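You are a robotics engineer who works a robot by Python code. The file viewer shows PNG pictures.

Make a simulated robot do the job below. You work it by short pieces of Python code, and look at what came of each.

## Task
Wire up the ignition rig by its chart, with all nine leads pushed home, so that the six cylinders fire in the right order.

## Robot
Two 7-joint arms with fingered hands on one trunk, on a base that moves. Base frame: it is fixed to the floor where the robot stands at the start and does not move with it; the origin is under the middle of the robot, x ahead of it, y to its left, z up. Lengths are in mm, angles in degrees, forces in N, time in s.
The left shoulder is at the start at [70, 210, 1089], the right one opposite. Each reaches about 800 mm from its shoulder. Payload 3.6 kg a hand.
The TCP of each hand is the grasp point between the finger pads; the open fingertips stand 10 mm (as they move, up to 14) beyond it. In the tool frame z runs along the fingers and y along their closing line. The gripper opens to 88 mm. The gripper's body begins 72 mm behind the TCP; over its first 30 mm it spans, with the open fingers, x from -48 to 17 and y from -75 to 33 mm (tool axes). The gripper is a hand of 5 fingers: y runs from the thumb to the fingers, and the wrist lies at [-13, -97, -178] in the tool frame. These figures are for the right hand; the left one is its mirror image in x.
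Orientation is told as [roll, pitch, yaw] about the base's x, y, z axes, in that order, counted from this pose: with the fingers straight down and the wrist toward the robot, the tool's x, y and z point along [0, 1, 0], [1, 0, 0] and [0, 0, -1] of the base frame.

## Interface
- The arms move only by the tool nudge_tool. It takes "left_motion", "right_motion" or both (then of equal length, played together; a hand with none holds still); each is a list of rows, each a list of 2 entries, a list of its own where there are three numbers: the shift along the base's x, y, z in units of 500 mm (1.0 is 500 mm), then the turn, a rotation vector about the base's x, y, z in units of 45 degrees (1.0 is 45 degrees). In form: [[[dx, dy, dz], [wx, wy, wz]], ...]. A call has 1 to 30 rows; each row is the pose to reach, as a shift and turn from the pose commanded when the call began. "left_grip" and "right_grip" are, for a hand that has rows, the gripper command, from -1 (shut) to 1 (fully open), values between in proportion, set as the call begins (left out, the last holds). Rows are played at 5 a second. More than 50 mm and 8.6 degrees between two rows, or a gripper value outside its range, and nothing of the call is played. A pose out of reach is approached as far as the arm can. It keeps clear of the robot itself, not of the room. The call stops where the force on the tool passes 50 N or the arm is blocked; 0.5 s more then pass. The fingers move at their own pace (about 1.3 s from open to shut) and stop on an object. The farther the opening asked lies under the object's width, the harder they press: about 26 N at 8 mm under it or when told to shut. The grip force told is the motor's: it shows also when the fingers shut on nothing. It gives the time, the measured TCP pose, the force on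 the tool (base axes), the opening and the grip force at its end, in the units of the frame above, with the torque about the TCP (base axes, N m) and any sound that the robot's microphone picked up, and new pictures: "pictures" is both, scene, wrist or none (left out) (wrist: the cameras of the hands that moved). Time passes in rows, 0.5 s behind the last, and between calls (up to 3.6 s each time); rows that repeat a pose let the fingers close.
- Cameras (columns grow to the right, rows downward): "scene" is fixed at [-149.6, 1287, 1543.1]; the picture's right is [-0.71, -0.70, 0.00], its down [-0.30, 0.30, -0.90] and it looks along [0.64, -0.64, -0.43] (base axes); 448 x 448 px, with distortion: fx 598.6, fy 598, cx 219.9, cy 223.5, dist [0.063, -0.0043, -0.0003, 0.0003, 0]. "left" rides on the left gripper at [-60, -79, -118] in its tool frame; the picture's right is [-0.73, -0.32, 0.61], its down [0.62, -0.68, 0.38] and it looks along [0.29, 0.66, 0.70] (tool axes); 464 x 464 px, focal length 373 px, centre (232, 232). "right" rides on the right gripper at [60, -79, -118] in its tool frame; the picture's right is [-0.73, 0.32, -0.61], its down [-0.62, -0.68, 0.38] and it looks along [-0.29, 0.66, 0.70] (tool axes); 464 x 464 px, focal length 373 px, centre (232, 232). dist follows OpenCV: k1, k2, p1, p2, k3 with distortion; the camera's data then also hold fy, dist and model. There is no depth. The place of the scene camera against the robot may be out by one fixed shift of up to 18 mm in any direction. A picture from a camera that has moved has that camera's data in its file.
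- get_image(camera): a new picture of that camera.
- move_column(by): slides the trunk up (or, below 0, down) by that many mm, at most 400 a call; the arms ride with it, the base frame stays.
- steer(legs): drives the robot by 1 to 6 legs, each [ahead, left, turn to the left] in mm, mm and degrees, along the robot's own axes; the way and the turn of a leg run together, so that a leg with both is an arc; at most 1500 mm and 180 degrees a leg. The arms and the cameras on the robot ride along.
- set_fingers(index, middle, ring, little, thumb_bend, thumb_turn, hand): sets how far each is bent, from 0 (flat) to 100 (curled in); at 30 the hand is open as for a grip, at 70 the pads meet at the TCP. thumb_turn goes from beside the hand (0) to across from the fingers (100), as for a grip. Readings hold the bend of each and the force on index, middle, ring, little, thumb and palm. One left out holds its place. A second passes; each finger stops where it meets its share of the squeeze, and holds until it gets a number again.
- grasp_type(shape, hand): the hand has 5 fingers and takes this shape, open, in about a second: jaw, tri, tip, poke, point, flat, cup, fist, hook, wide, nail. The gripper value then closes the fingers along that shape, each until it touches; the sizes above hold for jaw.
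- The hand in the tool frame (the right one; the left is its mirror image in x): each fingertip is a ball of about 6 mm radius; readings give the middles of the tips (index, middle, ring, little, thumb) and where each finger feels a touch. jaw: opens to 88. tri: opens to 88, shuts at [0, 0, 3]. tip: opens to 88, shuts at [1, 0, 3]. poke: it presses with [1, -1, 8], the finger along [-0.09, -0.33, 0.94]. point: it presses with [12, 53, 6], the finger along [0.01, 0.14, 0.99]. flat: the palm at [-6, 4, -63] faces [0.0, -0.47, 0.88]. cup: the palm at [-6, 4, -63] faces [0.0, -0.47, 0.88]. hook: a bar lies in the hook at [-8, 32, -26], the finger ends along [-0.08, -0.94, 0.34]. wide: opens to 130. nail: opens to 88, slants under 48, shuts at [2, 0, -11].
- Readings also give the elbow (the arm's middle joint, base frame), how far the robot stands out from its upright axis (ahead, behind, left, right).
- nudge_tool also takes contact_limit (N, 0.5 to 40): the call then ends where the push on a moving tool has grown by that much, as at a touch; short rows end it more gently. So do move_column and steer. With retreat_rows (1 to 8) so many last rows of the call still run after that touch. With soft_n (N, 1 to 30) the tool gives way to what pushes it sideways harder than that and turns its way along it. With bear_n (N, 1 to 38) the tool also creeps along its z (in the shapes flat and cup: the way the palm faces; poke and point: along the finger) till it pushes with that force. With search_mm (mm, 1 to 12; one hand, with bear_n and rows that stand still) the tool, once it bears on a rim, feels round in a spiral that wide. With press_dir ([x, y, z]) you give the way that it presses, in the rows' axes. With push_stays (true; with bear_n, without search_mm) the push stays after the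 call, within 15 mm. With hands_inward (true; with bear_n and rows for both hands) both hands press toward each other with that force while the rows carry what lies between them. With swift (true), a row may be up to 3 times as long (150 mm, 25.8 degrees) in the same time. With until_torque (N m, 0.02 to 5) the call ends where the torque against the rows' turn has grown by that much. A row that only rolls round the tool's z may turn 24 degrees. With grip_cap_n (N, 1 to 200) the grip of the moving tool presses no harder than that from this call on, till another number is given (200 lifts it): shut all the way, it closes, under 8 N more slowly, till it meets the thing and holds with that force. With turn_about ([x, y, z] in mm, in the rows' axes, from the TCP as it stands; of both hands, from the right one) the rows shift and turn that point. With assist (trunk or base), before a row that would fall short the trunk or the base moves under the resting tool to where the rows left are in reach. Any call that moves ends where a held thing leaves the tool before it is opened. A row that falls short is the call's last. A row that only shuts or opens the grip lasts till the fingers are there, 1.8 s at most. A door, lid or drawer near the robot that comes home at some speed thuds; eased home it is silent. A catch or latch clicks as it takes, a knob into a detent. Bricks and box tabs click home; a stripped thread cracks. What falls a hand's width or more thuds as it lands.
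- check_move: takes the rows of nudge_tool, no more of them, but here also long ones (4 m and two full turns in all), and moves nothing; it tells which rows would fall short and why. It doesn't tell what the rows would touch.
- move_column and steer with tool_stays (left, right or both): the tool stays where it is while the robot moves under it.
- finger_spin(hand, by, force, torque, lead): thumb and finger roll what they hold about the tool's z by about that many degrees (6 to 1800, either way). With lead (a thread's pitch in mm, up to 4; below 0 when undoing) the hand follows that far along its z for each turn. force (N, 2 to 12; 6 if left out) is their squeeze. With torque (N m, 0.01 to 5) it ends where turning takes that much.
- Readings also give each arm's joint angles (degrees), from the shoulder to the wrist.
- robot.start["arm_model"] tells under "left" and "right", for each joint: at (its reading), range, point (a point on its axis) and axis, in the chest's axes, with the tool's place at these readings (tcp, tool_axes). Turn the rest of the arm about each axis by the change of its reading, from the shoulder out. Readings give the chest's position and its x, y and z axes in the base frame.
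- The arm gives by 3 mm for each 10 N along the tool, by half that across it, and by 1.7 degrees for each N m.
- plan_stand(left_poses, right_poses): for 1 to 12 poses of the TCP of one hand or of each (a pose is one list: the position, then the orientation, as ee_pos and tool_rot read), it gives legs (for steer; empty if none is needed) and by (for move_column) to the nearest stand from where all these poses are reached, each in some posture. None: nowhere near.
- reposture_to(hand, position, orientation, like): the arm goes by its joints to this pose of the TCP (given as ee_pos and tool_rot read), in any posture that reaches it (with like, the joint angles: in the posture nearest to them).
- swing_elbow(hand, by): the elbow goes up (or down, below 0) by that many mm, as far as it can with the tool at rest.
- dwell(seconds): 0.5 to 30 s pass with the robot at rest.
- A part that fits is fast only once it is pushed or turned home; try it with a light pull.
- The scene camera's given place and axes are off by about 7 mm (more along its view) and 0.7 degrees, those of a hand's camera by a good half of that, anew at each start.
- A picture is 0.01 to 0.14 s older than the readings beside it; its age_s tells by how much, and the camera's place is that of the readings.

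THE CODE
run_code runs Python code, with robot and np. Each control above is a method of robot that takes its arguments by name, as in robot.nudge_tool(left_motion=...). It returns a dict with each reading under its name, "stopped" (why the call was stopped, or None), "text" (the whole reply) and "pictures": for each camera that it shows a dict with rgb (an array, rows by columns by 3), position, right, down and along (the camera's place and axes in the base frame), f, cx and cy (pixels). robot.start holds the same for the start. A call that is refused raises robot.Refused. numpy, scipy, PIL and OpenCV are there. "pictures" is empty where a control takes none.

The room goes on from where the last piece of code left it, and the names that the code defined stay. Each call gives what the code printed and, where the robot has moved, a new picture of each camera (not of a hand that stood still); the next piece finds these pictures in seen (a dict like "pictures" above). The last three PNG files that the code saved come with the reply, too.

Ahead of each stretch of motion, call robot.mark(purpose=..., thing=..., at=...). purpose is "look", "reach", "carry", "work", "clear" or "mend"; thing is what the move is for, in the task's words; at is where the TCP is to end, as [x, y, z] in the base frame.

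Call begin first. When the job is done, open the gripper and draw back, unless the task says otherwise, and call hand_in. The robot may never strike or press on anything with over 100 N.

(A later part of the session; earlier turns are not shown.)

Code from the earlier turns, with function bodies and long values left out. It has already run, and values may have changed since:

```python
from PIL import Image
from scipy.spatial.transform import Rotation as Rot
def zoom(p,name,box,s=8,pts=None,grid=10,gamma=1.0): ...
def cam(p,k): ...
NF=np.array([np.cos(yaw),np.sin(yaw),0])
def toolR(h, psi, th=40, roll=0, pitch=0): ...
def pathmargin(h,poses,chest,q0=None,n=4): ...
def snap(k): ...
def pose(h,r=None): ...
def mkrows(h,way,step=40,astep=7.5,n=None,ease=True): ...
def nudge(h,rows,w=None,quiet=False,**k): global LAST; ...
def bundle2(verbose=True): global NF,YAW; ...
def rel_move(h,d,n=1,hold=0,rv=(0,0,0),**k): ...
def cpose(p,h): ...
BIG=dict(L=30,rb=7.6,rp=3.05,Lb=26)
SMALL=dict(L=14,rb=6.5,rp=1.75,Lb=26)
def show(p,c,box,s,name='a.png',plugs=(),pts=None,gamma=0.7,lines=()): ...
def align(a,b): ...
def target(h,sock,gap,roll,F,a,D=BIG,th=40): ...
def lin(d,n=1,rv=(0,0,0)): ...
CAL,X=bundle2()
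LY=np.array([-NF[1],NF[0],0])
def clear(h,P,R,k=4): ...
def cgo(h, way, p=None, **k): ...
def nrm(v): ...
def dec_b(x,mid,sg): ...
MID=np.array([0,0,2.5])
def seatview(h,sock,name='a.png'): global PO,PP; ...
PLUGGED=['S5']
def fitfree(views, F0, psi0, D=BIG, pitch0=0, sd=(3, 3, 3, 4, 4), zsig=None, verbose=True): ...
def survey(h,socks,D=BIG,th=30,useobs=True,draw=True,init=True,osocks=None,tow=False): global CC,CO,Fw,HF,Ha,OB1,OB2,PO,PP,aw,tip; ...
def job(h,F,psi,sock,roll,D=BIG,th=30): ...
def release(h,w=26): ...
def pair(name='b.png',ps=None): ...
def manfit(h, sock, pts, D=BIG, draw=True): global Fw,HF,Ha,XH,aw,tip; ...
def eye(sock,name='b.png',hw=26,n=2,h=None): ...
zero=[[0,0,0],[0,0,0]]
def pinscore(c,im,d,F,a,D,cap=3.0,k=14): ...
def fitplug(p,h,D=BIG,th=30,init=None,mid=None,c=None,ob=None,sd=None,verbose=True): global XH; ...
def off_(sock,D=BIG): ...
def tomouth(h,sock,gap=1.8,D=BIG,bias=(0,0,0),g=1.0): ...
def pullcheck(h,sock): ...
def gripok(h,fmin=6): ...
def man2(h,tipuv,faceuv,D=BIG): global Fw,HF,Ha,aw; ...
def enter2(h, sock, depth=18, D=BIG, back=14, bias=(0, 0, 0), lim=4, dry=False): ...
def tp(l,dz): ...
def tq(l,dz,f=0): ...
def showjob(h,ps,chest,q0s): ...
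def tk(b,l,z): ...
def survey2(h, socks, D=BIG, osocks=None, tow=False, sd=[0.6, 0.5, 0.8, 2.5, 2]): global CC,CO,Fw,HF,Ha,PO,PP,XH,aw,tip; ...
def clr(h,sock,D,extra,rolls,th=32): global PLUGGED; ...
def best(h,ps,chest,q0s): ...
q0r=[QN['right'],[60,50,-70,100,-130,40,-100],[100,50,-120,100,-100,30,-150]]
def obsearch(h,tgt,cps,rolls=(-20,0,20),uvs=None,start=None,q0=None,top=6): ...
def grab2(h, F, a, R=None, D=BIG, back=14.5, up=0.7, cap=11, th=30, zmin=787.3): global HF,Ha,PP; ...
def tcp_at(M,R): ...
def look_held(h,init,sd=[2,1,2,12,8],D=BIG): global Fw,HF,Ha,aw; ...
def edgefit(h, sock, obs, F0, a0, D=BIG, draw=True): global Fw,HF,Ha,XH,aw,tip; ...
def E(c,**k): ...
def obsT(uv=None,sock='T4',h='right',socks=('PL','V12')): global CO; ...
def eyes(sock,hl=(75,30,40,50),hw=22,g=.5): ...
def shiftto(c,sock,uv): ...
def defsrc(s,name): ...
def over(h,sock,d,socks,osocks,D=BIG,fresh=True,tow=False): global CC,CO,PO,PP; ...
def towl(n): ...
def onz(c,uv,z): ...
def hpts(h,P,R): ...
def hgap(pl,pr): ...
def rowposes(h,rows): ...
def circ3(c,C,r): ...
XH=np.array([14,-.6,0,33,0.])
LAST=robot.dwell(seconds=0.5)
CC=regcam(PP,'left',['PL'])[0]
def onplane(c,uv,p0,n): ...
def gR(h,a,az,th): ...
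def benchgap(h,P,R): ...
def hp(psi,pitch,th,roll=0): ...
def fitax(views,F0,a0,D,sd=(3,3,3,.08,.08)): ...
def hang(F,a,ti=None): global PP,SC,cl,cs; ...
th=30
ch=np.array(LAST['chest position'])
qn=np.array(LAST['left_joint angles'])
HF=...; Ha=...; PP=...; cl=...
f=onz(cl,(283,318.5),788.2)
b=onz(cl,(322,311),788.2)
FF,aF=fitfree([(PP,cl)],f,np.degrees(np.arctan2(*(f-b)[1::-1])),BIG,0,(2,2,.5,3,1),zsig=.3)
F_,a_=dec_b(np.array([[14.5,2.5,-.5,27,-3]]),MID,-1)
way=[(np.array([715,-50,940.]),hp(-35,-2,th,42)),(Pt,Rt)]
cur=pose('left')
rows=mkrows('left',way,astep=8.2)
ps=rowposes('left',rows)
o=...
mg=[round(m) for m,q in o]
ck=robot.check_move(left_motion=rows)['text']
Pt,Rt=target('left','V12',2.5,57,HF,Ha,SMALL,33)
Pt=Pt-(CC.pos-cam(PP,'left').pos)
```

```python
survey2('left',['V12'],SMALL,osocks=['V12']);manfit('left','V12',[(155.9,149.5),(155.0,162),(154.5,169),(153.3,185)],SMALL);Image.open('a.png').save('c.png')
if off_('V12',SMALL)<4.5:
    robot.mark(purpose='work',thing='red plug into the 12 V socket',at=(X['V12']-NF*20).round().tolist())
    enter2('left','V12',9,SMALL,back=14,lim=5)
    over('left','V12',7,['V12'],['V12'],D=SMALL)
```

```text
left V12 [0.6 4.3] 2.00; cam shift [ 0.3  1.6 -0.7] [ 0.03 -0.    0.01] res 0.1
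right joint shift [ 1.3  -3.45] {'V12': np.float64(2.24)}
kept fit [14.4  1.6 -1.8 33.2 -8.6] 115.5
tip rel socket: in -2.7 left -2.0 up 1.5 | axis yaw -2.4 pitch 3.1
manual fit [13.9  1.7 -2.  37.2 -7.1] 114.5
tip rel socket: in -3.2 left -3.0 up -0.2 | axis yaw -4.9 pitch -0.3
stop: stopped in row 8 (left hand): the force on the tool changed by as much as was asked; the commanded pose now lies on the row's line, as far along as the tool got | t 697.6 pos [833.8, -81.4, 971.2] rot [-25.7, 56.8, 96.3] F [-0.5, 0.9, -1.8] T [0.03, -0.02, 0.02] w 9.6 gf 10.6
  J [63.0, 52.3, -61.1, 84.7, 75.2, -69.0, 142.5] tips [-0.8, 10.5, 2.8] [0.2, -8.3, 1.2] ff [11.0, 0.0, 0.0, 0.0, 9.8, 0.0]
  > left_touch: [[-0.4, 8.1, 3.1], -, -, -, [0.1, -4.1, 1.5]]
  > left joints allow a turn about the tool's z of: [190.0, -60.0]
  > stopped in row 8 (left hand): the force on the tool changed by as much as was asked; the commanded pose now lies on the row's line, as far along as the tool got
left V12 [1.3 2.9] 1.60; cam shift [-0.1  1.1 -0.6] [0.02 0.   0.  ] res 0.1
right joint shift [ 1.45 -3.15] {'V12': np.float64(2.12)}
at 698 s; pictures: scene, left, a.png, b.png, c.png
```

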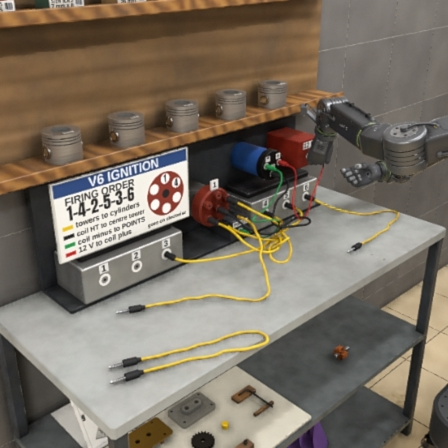

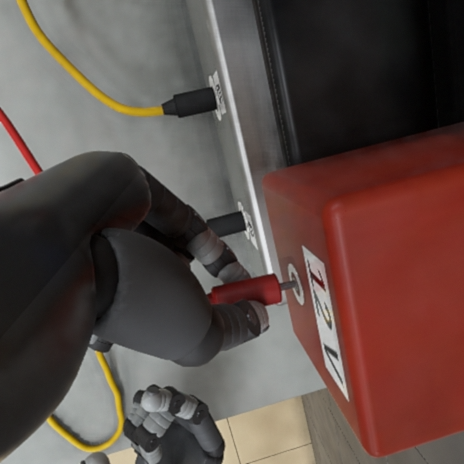

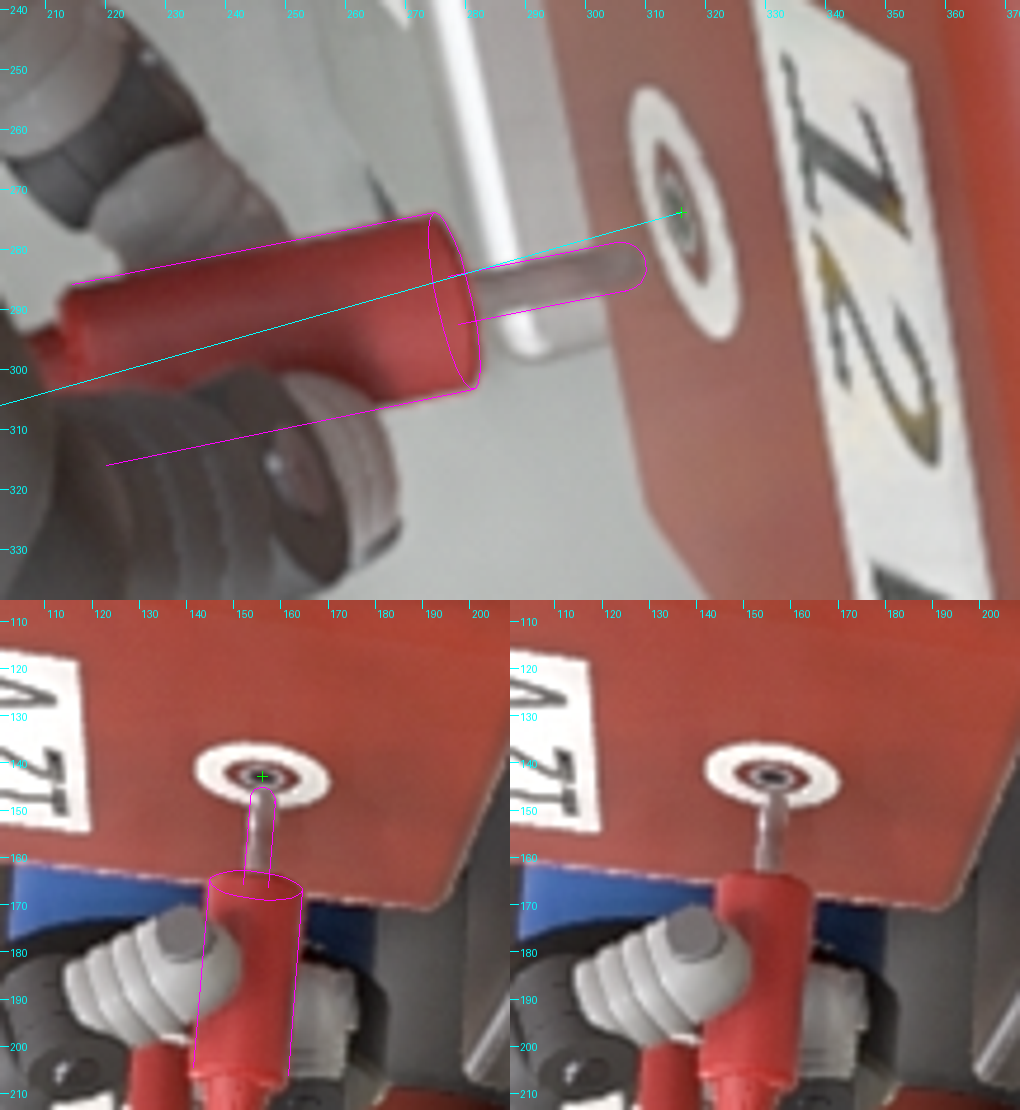

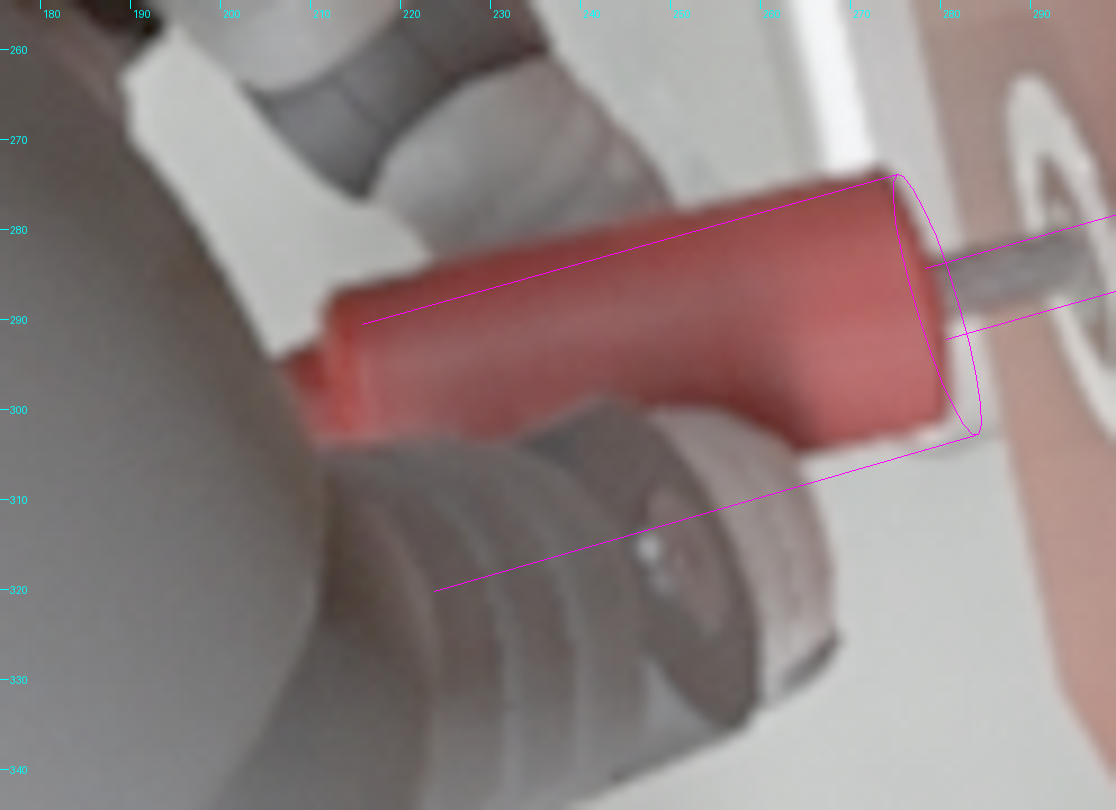

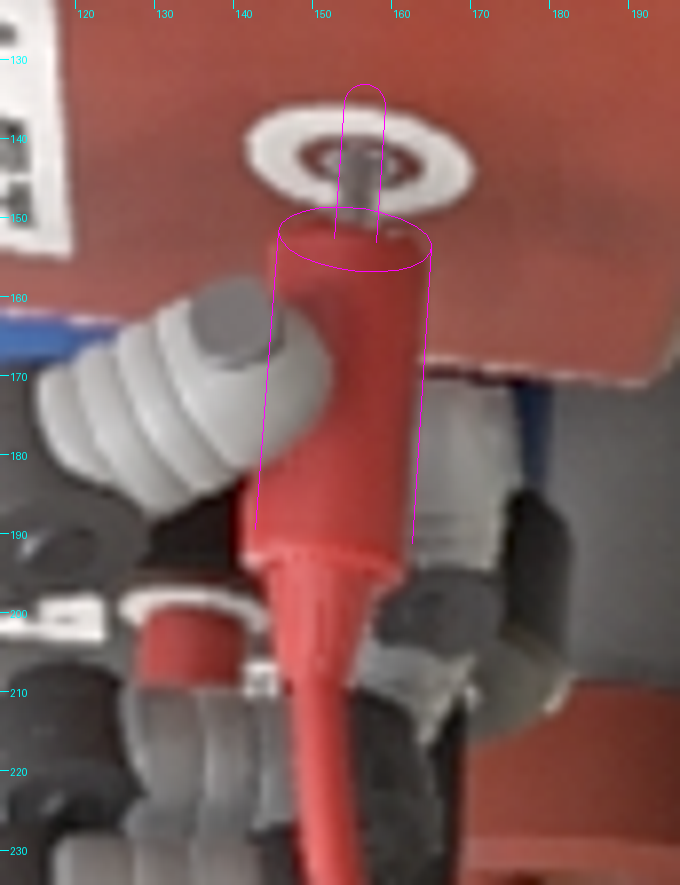

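```python
P,R=pose('left');M=np.array([-.3,2,2.4]);Rn=toolR('left',YAW,48,60);Rn=align(Rn@np.array([0,1.,0])*0+NF,NF)@Rn
rv=np.degrees(Rot.from_matrix(Rn@R.T).as_rotvec());d=R@M-Rn@M-LY*1.3+np.array([0,0,-.8])+NF*3.5;print(rv,d,R.T@NF,Rn.T@NF)
print(pathmargin('left',[(P,R),(P+d,Rn),(P+d+NF*15,Rn)],np.array(LAST['chest position']),q0=np.array(LAST['left_joint angles'])),clear('left',P+d+NF*10,Rn))
rows=lin(d,3,rv);ck=robot.check_move(left_motion=rows)['text'];print(ck[:100])
if ck.startswith('every'):
    nudge('left',rows,contact_limit=6);over('left','V12',9,['V12'],['V12'],D=SMALL)
```

```text
[ -2.74940823 -11.74939369  10.34454228] [ 2.83819638 -1.62245461 -1.16290802] [-0.83596215 -0.08267053  0.54252453] [-0.66913061  0.          0.74314483]
[(np.float64(17.569627974276067), array([ 71.,  54., -74.,  84.,  81., -63., 144.])), (np.float64(16.303607253398724), array([ 43.,  50., -40.,  95.,  54., -65., 156.])), (np.float64(12.032468883628553), array([ 40.,  43., -32.,  91.,  51., -69., 150.]))] [(14, 'pip1', 'v12'), (25, 'pip2', 'v12'), (25, 'th2', 'v12'), (36, 'k1', 'v12')]
every row is in reach
left fingertips at the last pose, as now bent (base frame): [[840.0, -79.0, 96
stop: None | t 698.7 pos [834.8, -82.6, 969.0] rot [-47.2, 59.8, 88.1] F [-3.4, -0.2, -3.6] T [0.03, 0.09, -0.05] w 9.6 gf 11.5
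  J [56.0, 56.4, -60.1, 95.7, 60.3, -56.4, 162.2] tips [0.0, 12.2, 3.0] [0.2, -6.4, 1.4] ff [11.7, 0.0, 0.0, 0.1, 8.1, 0.0]
  > left_touch: [[-0.1, 9.3, 3.0], -, -, -, [0.0, -3.1, 2.4]]
  > left joints allow a turn about the tool's z of: [100.0, -100.0]
left V12 [2.  4.4] 2.04; cam shift [-0.3  1.6 -1. ] [0.03 0.01 0.01] res 0.1
right joint shift [ 1.45 -3.55] {'V12': np.float64(2.14)}
at 699 s; pictures: scene, left, b.png, c.png
```

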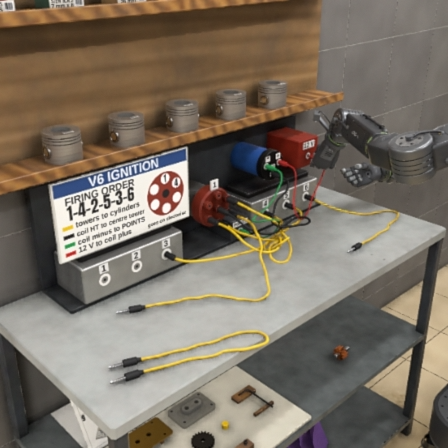

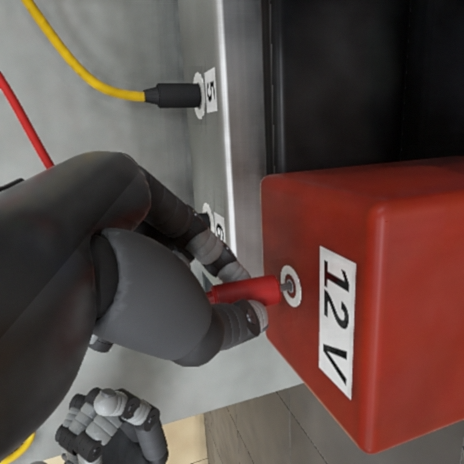

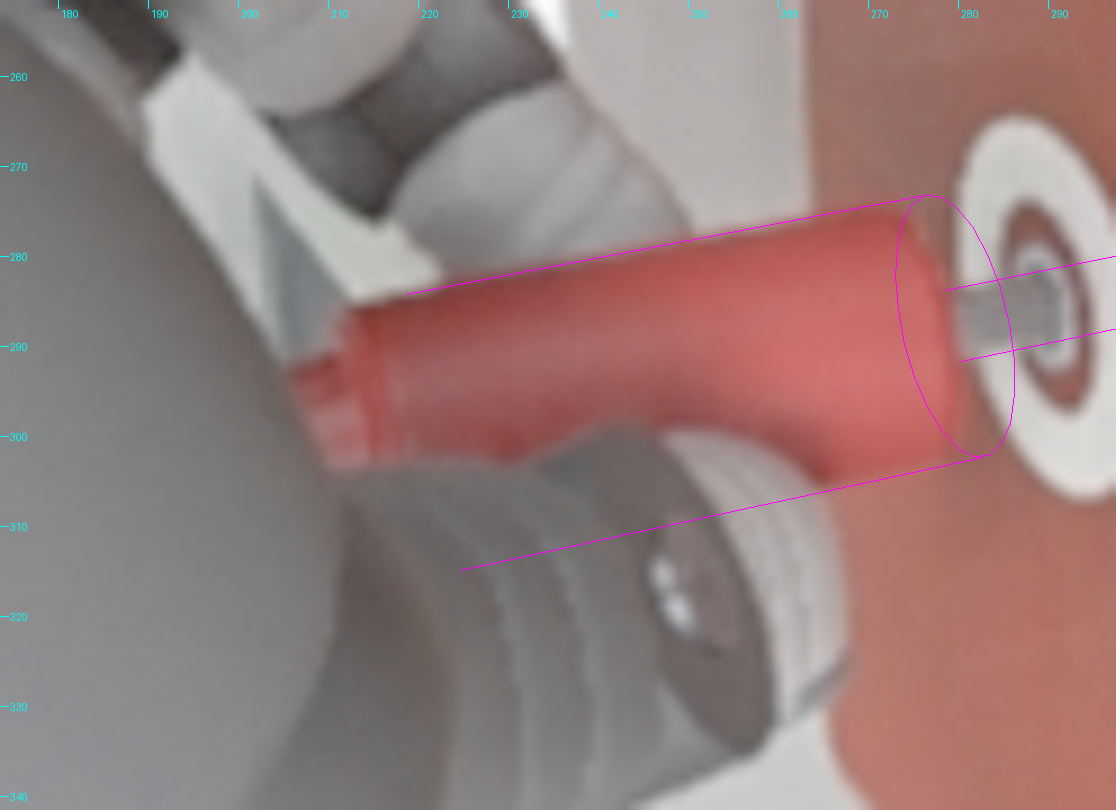

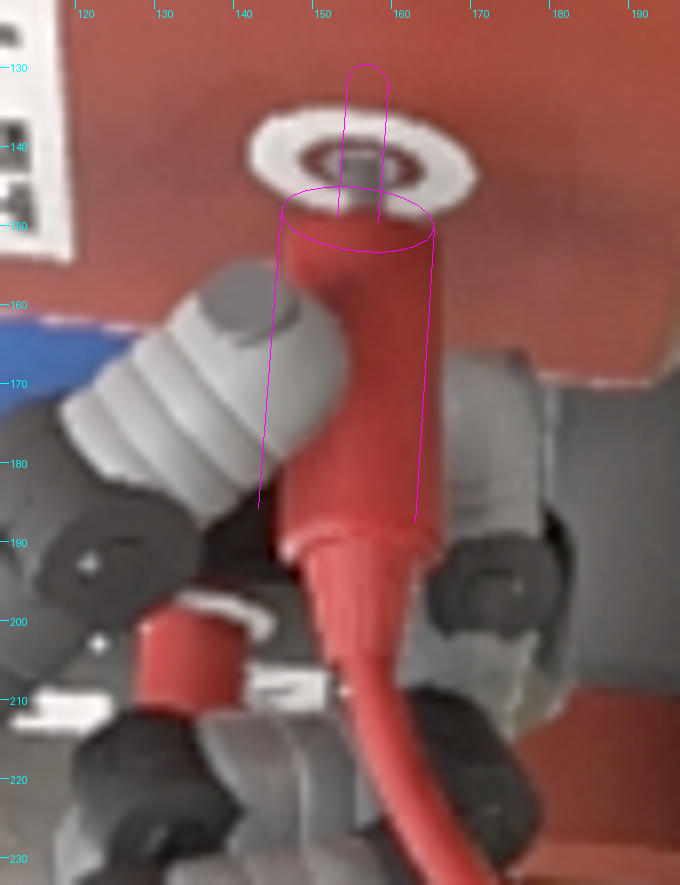

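```python
P,R=pose('left');M=np.array([0,2.5,2.6]);an=R.T@NF;Rn=align(R@nrm(an+[0,-.12,0]),NF)@R
rv=np.degrees(Rot.from_matrix(Rn@R.T).as_rotvec());d=R@M-Rn@M+np.array([0,0,.6])+NF*3;print(rv,d,Rn.T@NF)
rows=lin(d,3,rv);ck=robot.check_move(left_motion=rows)['text'];print(ck[:100])
if ck.startswith('every'):
    nudge('left',rows,contact_limit=8);over('left','V12',9,['V12'],['V12'],D=SMALL)
```

```text
[0.24584526 5.90593909 3.44019286] [ 3.30501914 -0.24309475  0.78114668] [-0.66892663 -0.12329925  0.73303101]
every row is in reach
left fingertips at the last pose, as now bent (base frame): [[841.0, -79.0, 95
stop: None | t 699.8 pos [837.1, -83.4, 971.7] rot [-35.7, 59.4, 101.3] F [-7.0, -0.4, -2.5] T [0.03, 0.04, -0.05] w 9.6 gf 11.6
  J [59.0, 53.6, -60.2, 93.0, 62.4, -64.1, 164.6] tips [0.0, 12.2, 3.0] [1.1, -7.7, 2.0] ff [11.1, 0.0, 0.0, 0.0, 9.2, 0.0]
  > left_touch: [[-0.1, 8.7, 2.8], -, -, -, [1.2, -2.8, 2.5]]
  > left joints allow a turn about the tool's z of: [110.0, -40.0]
left V12 [-0.1  0.9] 1.89; cam shift [ 0.1  0.4 -0.1] [ 0.01 -0.    0.  ] res 0.0
right joint shift [ 1.4 -3.4] {'V12': np.float64(1.91)}
at 700 s; pictures: scene, left, b.png, c.png
```

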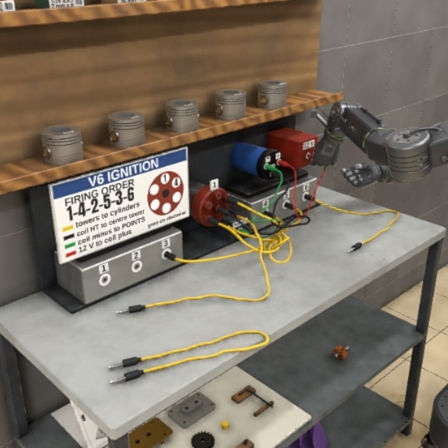

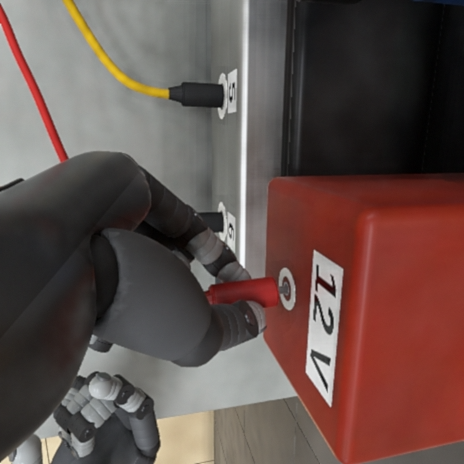

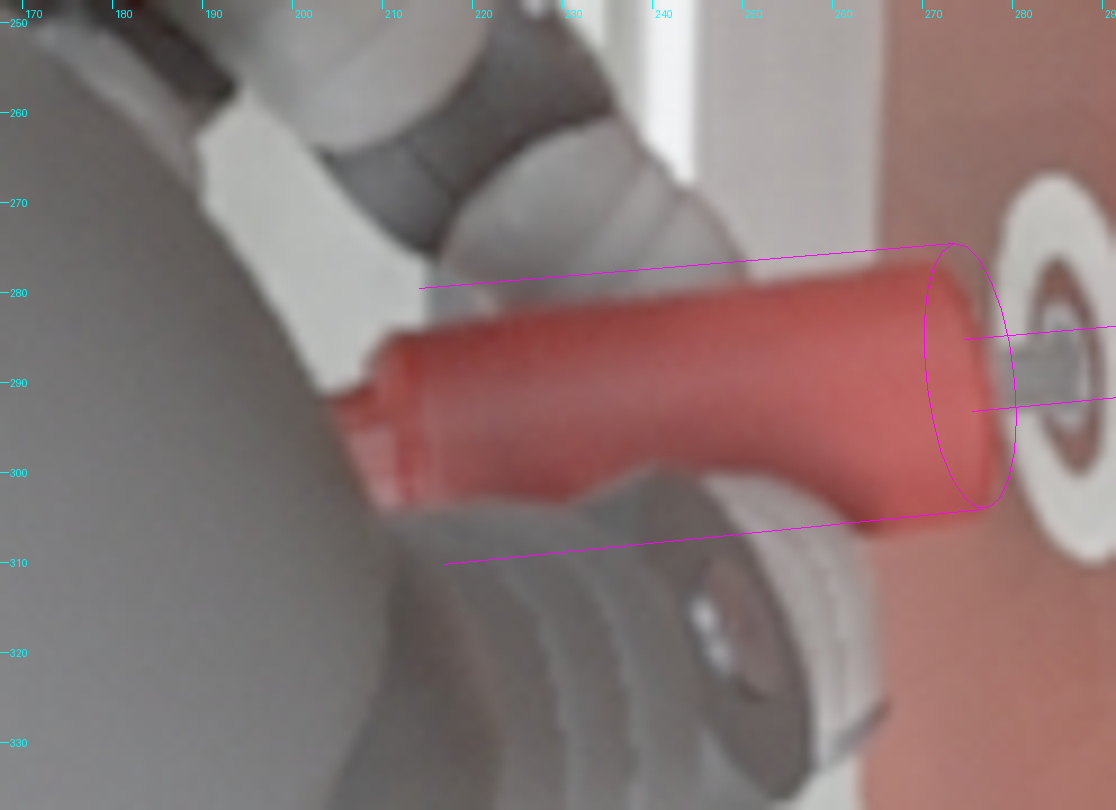

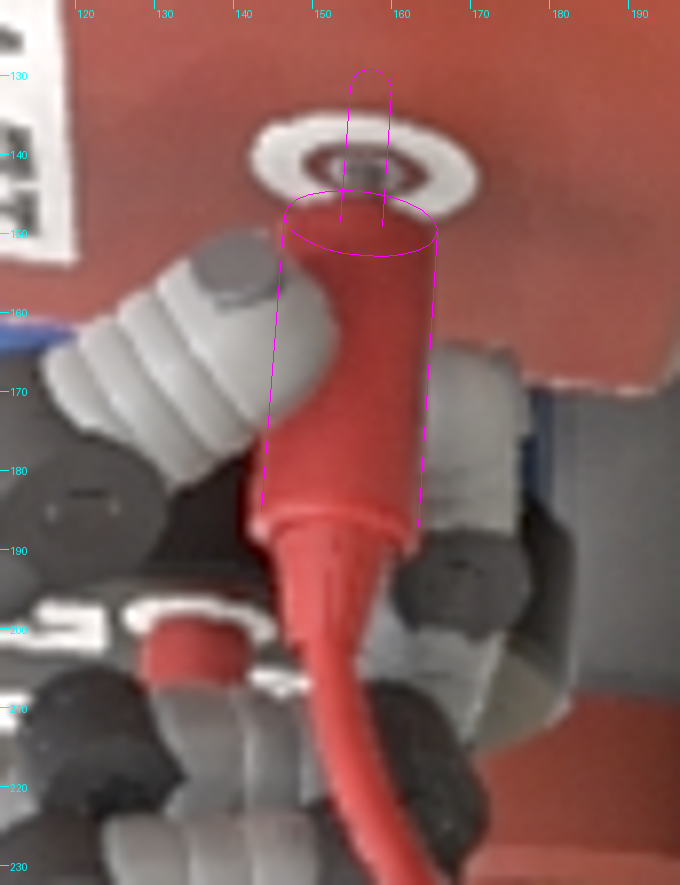

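```python
d0=LY*1.1
rows=[zero]+[[((d0*min(1,(i+1)/2)+NF*k)/500).tolist(),[0,0,0]] for i,k in enumerate((0,2,4.5,7.5,10.5,13.5))]
r=nudge('left',rows,w=0,grip_cap_n=27,contact_limit=21)
over('left','V12',13,['V12'],['V12'],D=SMALL)
```

```text
stop: None | t 701.6 pos [845.0, -80.4, 970.8] rot [-35.2, 59.2, 102.2] F [-19.6, 2.4, -1.6] T [0.01, 0.22, 0.04] w 8.1 gf 26.1
  J [59.9, 51.7, -60.1, 89.3, 63.0, -64.5, 162.6] tips [-0.5, 12.3, 2.8] [8.4, -5.0, 0.3] ff [25.6, 0.1, 0.1, 0.1, 25.4, 0.0]
  > left_touch: [[0.3, 9.7, 3.6], -, -, -, [7.1, -1.1, 0.7]]
  > left joints allow a turn about the tool's z of: [110.0, -90.0]
left V12 [1.1 3.2] 1.82; cam shift [-0.2  1.2 -0.7] [0.02 0.01 0.  ] res 0.1
right joint shift [ 0.35 -0.3 ] {'V12': np.float64(1.67)}
at 702 s; pictures: scene, left, b.png, c.png
```

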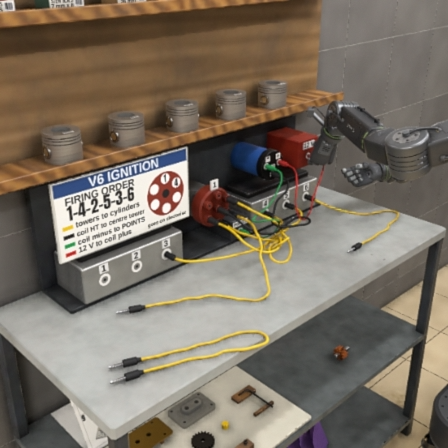

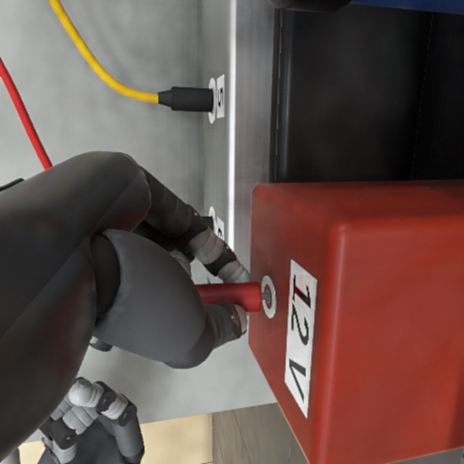

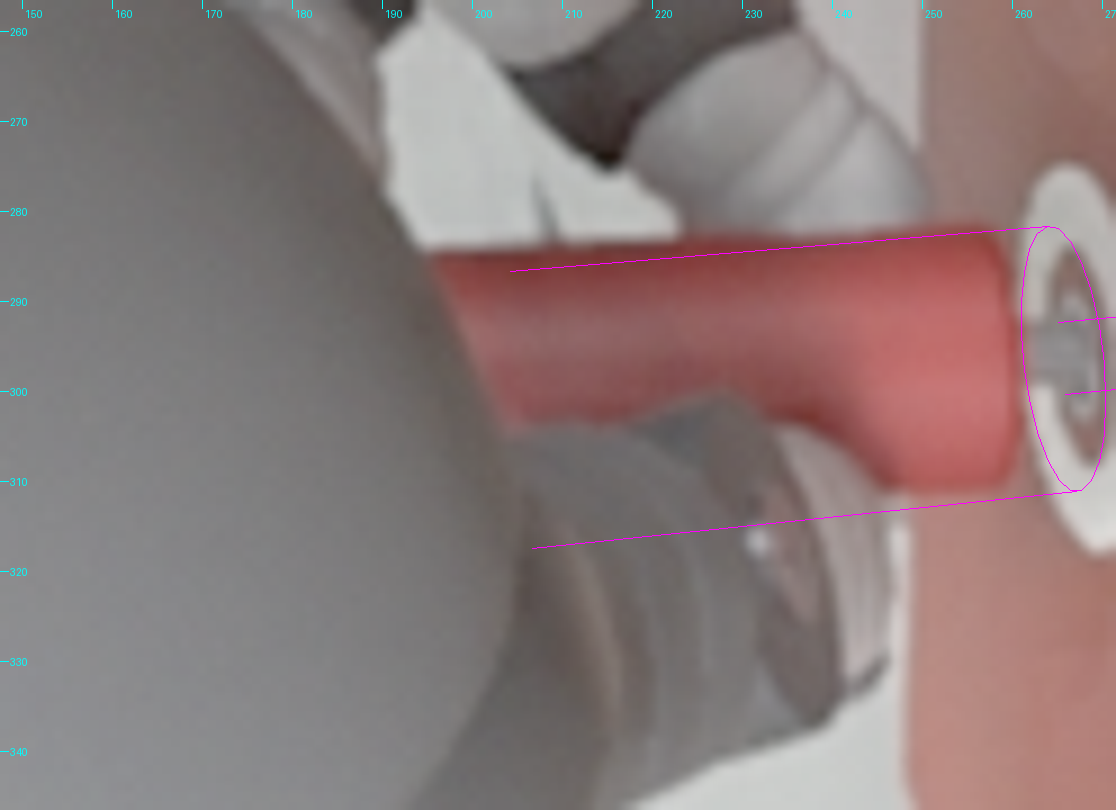

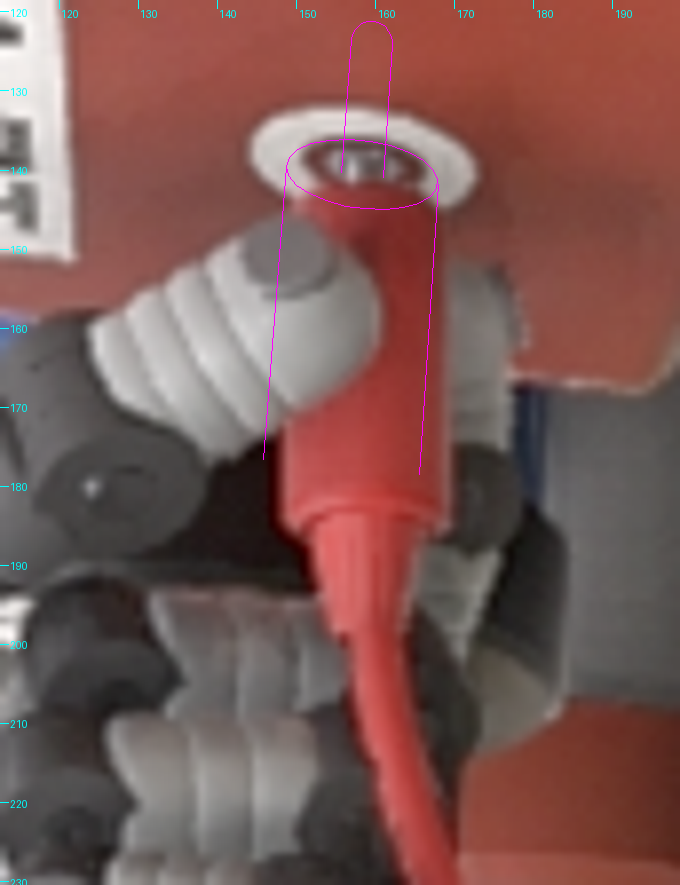

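```python
d0=-LY*2.0+np.array([0,0,4.3])
rows=[[((d0*s+NF*k)/500).tolist(),[0,0,0]] for s,k in ((.45,.3),(.8,1),(1,2.2),(1,4))]
r=nudge('left',rows,contact_limit=14)
over('left','V12',13,['V12'],['V12'],D=SMALL)
```

```text
stop: None | t 702.8 pos [850.2, -81.7, 973.9] rot [-34.8, 59.2, 102.7] F [-19.0, 5.3, -5.4] T [0.07, 0.23, 0.06] w 9.0 gf 26.7
  J [60.5, 50.9, -60.1, 88.5, 62.8, -65.3, 162.6] tips [0.0, 13.2, 2.6] [9.4, -2.7, -1.1] ff [31.3, 0.0, 0.0, 0.1, 21.8, 0.1]
  > left_touch: [[-0.3, 12.3, 3.7], -, -, -, [8.0, 0.3, -0.6]]
  > left joints allow a turn about the tool's z of: [110.0, -90.0]
  > heard: snap
left V12 [2.7 3.1] 1.10; cam shift [-0.9  1.1 -0.8] [ 0.02  0.02 -0.  ] res 0.1
right joint shift [ 0.05 -3.3 ] {'V12': np.float64(1.21)}
at 703 s; pictures: scene, left, b.png, c.png
```

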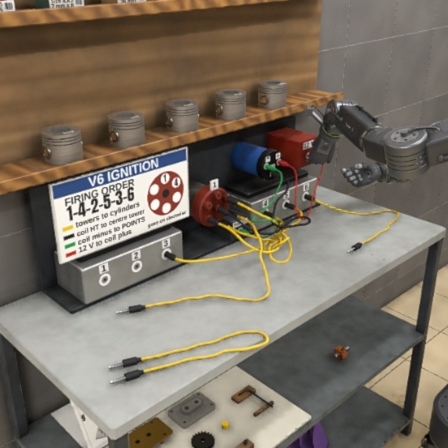

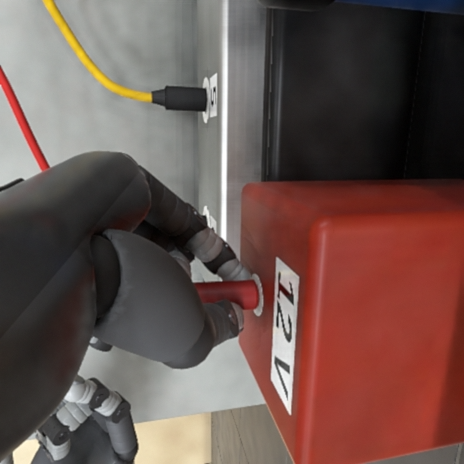

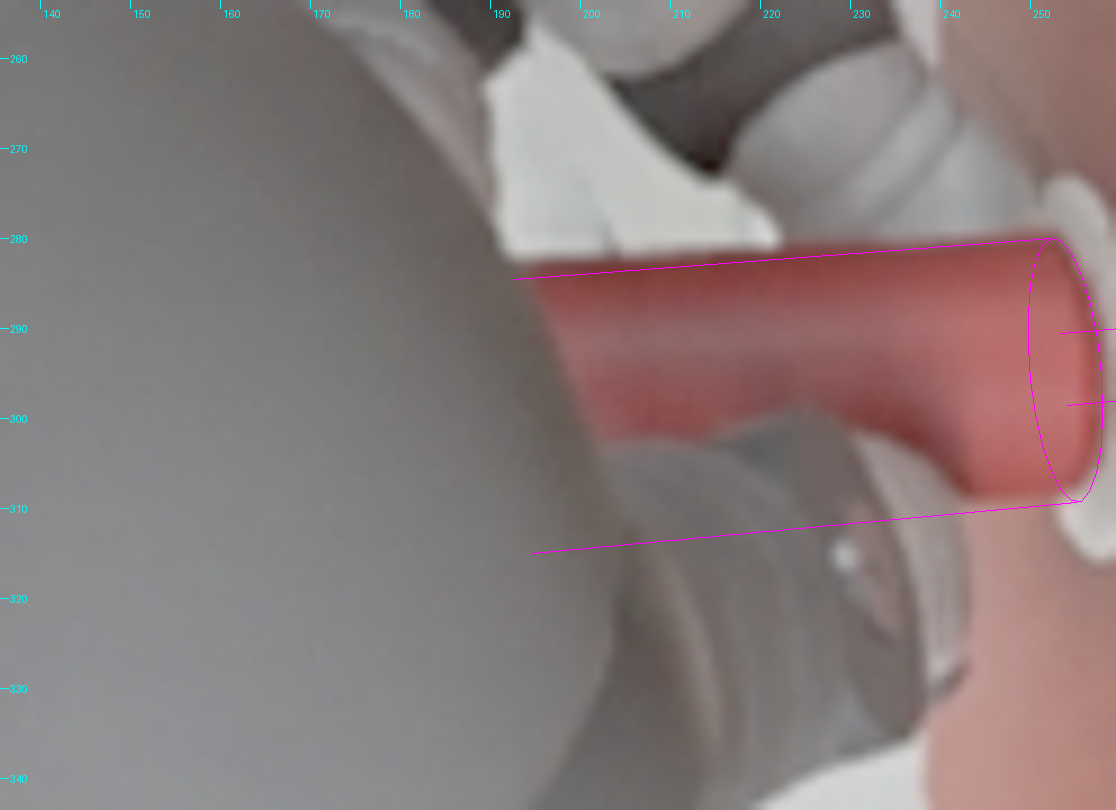

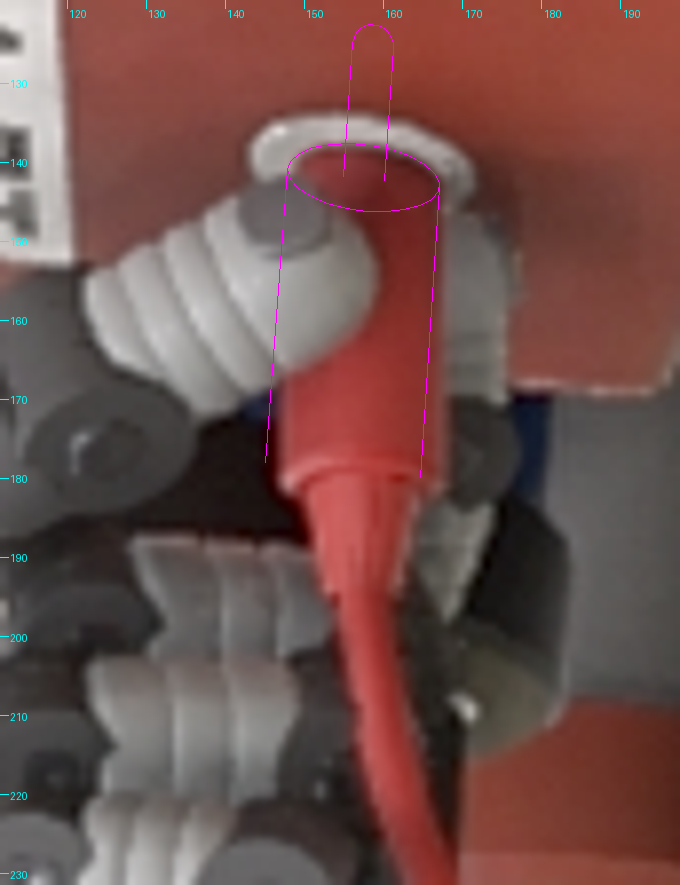

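```python
robot.mark(purpose='work',thing='light pull on the plug in the 12 V socket',at=(X['V12']-NF*14).round().tolist())
d0=LY*1.6+np.array([0,0,-2.8])
rows=[[((d0*s-NF*k)/500).tolist(),[0,0,0]] for s,k in ((.5,4.5),(1,9),(1,11.5),(1,13.3),(1,15))]
r=nudge('left',rows,contact_limit=25.5);seatview('left','V12')
```

```text
stop: None | t 704.1 pos [847.5, -82.9, 971.3] rot [-36.1, 59.5, 101.5] F [8.0, 3.8, -0.8] T [0.07, 0.06, -0.02] w 8.9 gf 25.7
  J [59.2, 52.7, -59.6, 91.7, 62.0, -64.4, 164.1] tips [-1.3, 12.9, 2.8] [6.4, -4.0, -0.2] ff [25.6, 0.0, 0.0, 0.1, 22.5, 0.0]
  > left_touch: [[-0.9, 9.2, 3.3], -, -, -, [5.2, -1.4, 0.1]]
  > left joints allow a turn about the tool's z of: [110.0, -40.0]
at 704 s; pictures: scene, left, a.png
```

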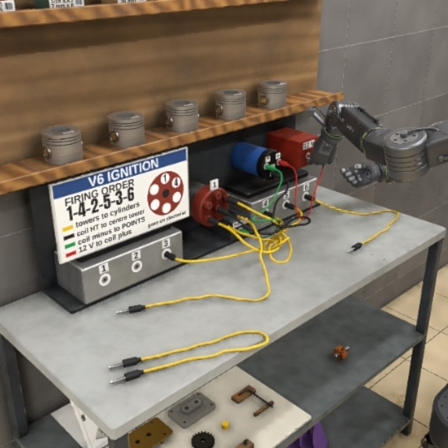

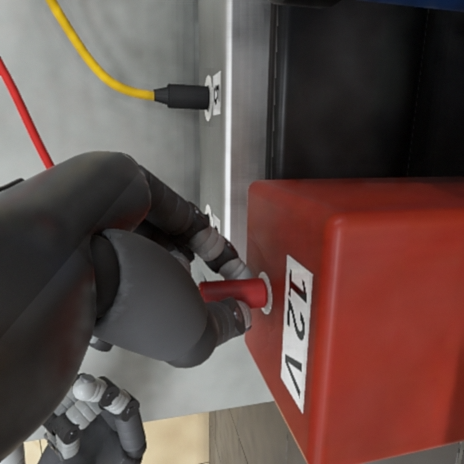

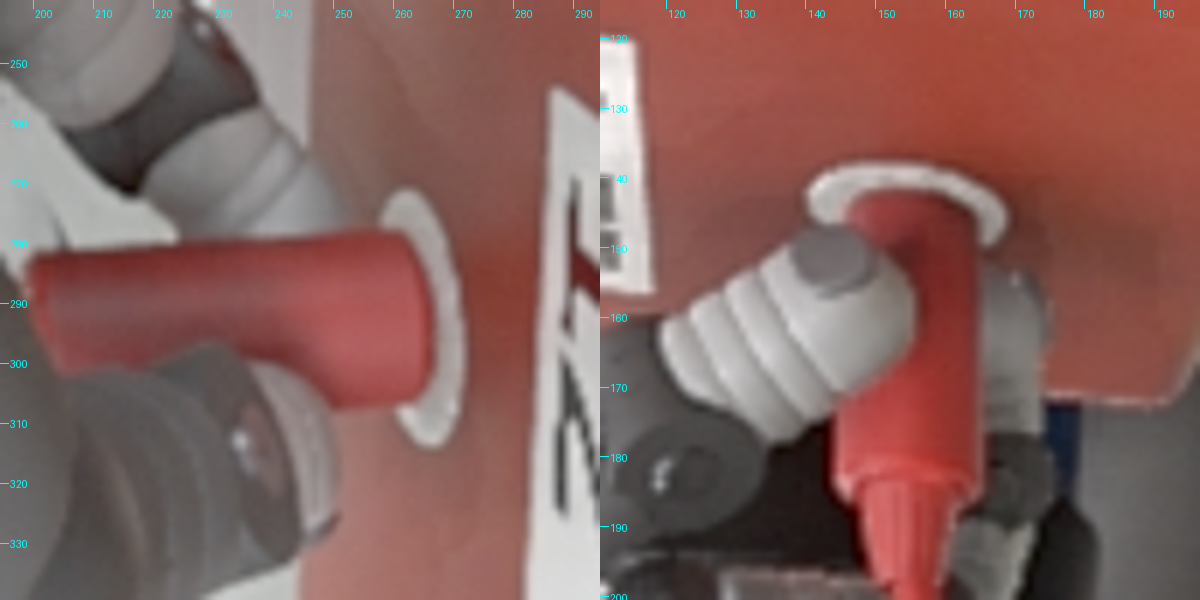

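```python
PLUGGED.append('V12')
robot.mark(purpose='clear',thing='red plug in the 12 V socket',at=[790,-50,1000])
rel_move('left',NF*2.5+LY*.8,n=1,hold=2,w=26)
SC=snap('scene');cs=cam(SC,'scene');zoom(SC,'a.png',(90,190,410,400),4.2,grid=20)
cF=np.array([onz(cs,u,z) for u,z in [((314,200),836),((330,207),812),((345,211),795),((362,213),785),((378,211),784),((392,210),784),((398,214),784),((393,221),784),((387,228),784),((375,235),784),((361,243),788)]]);print(cF.round(),np.linalg.norm(np.diff(cF,axis=0),axis=1).sum())
jobs=[('T6',FF,90.5,(10,20,30)),('S2',(790,700,788),80,(22,32,42)),('S1',(665,758,788),65,(22,32,42)),('T1',(629,780,788),65,(0,10,20))]
J={(s,r):job('right',F,psi,s,r) for s,F,psi,rs in jobs for r in rs}
for by in (260,400,520,640):
  for bz in (1120,1200):
    print(by,bz,{s:max([(min(best('right',J[(s,r)][1],(204,by,bz),q0r)),r) for r in rs]) for s,F,psi,rs in jobs})
```

```text
stop: None | t 705.3 pos [843.2, -83.3, 972.5] rot [-35.8, 59.4, 101.4] F [1.7, 0.1, 1.5] T [0.01, 0.05, -0.05] w 28.0 gf 0.0
  J [59.1, 52.8, -59.5, 91.4, 62.5, -64.4, 163.5] tips [-0.3, 20.2, 2.8] [0.4, -20.3, 2.3] ff [0.0, 0.0, 0.0, 0.0, 0.0, 0.0]
  > left joints allow a turn about the tool's z of: [110.0, -90.0]
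[[ 820.  -77.  836.]
 [ 786. -113.  812.]
 [ 757. -153.  795.]
 [ 724. -195.  785.]
 [ 698. -243.  784.]
 [ 671. -279.  784.]
 [ 643. -265.  784.]
 [ 628. -210.  784.]
 [ 615. -155.  784.]
 [ 616.  -91.  784.]
 [ 613.  -14.  788.]] 547.7628117770707
T6 10 [(9, 'pip1', 'tow'), (17, 'pip2', 'plugTC'), (19, 'pip2', 'plugT4'), (20, 'pip3', 'plugTC')]
T6 20 [(9, 'pip1', 'tow'), (11, 'pip2', 'plugTC'), (15, 'pip2', 'plugT4'), (15, 'pip3', 'plugTC')]
T6 30 [(5, 'pip2', 'plugTC'), (9, 'pip1', 'tow'), (10, 'pip3', 'plugTC'), (11, 'k3', 'plugT4')]
S2 22 [(9, 'pip1', 'bankL'), (19, 'th2', 'bankL'), (21, 'k1', 'bankL'), (22, 'cam', 'chart')]
S2 32 [(9, 'pip1', 'bankL'), (19, 'th2', 'bankL'), (21, 'k1', 'bankL'), (22, 'cam', 'chart')]
S2 42 [(9, 'pip1', 'bankL'), (17, 'k1', 'plugS3'), (19, 'th2', 'bankL'), (21, 'k1', 'bankL')]
S1 22 [(9, 'pip1', 'bankL'), (19, 'th2', 'bankL'), (21, 'k1', 'bankL'), (22, 'cam', 'chart')]
S1 32 [(9, 'pip1', 'bankL'), (19, 'th2', 'bankL'), (21, 'k1', 'bankL'), (22, 'cam', 'chart')]
S1 42 [(9, 'pip1', 'bankL'), (19, 'th2', 'bankL'), (21, 'k1', 'bankL'), (22, 'cam', 'chart')]
T1 0 [(20, 'pip1', 'tow'), (22, 'cam', 'chart'), (22, 'pip2', 'plugT4'), (25, 'pip3', 'plugT4')]
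T1 10 [(17, 'pip2', 'plugT4'), (18, 'pip1', 'tow'), (20, 'pip3', 'plugT4'), (22, 'pip4', 'plugT4')]
T1 20 [(11, 'pip2', 'plugT4'), (15, 'pip1', 'tow'), (15, 'pip3', 'plugT4'), (17, 'pip4', 'plugT4')]
260 1120 {'T6': (8, 30), 'S2': (-1, 42), 'S1': (-1, 42), 'T1': (-1, 20)}
260 1200 {'T6': (11, 30), 'S2': (-1, 42), 'S1': (-1, 42), 'T1': (-1, 20)}
400 1120 {'T6': (-1, 30), 'S2': (-1, 42), 'S1': (-1, 42), 'T1': (-1, 20)}
400 1200 {'T6': (6, 30), 'S2': (-1, 42), 'S1': (-1, 42), 'T1': (-1, 20)}
520 1120 {'T6': (-1, 30), 'S2': (19, 42), 'S1': (3, 42), 'T1': (0, 20)}
520 1200 {'T6': (-1, 30), 'S2': (12, 42), 'S1': (-1, 42), 'T1': (0, 20)}
640 1120 {'T6': (-1, 30), 'S2': (13, 42), 'S1': (9, 42), 'T1': (7, 20)}
640 1200 {'T6': (-1, 30), 'S2': (4, 42), 'S1': (8, 42), 'T1': (6, 20)}
at 705 s; pictures: scene, left, a.png
```

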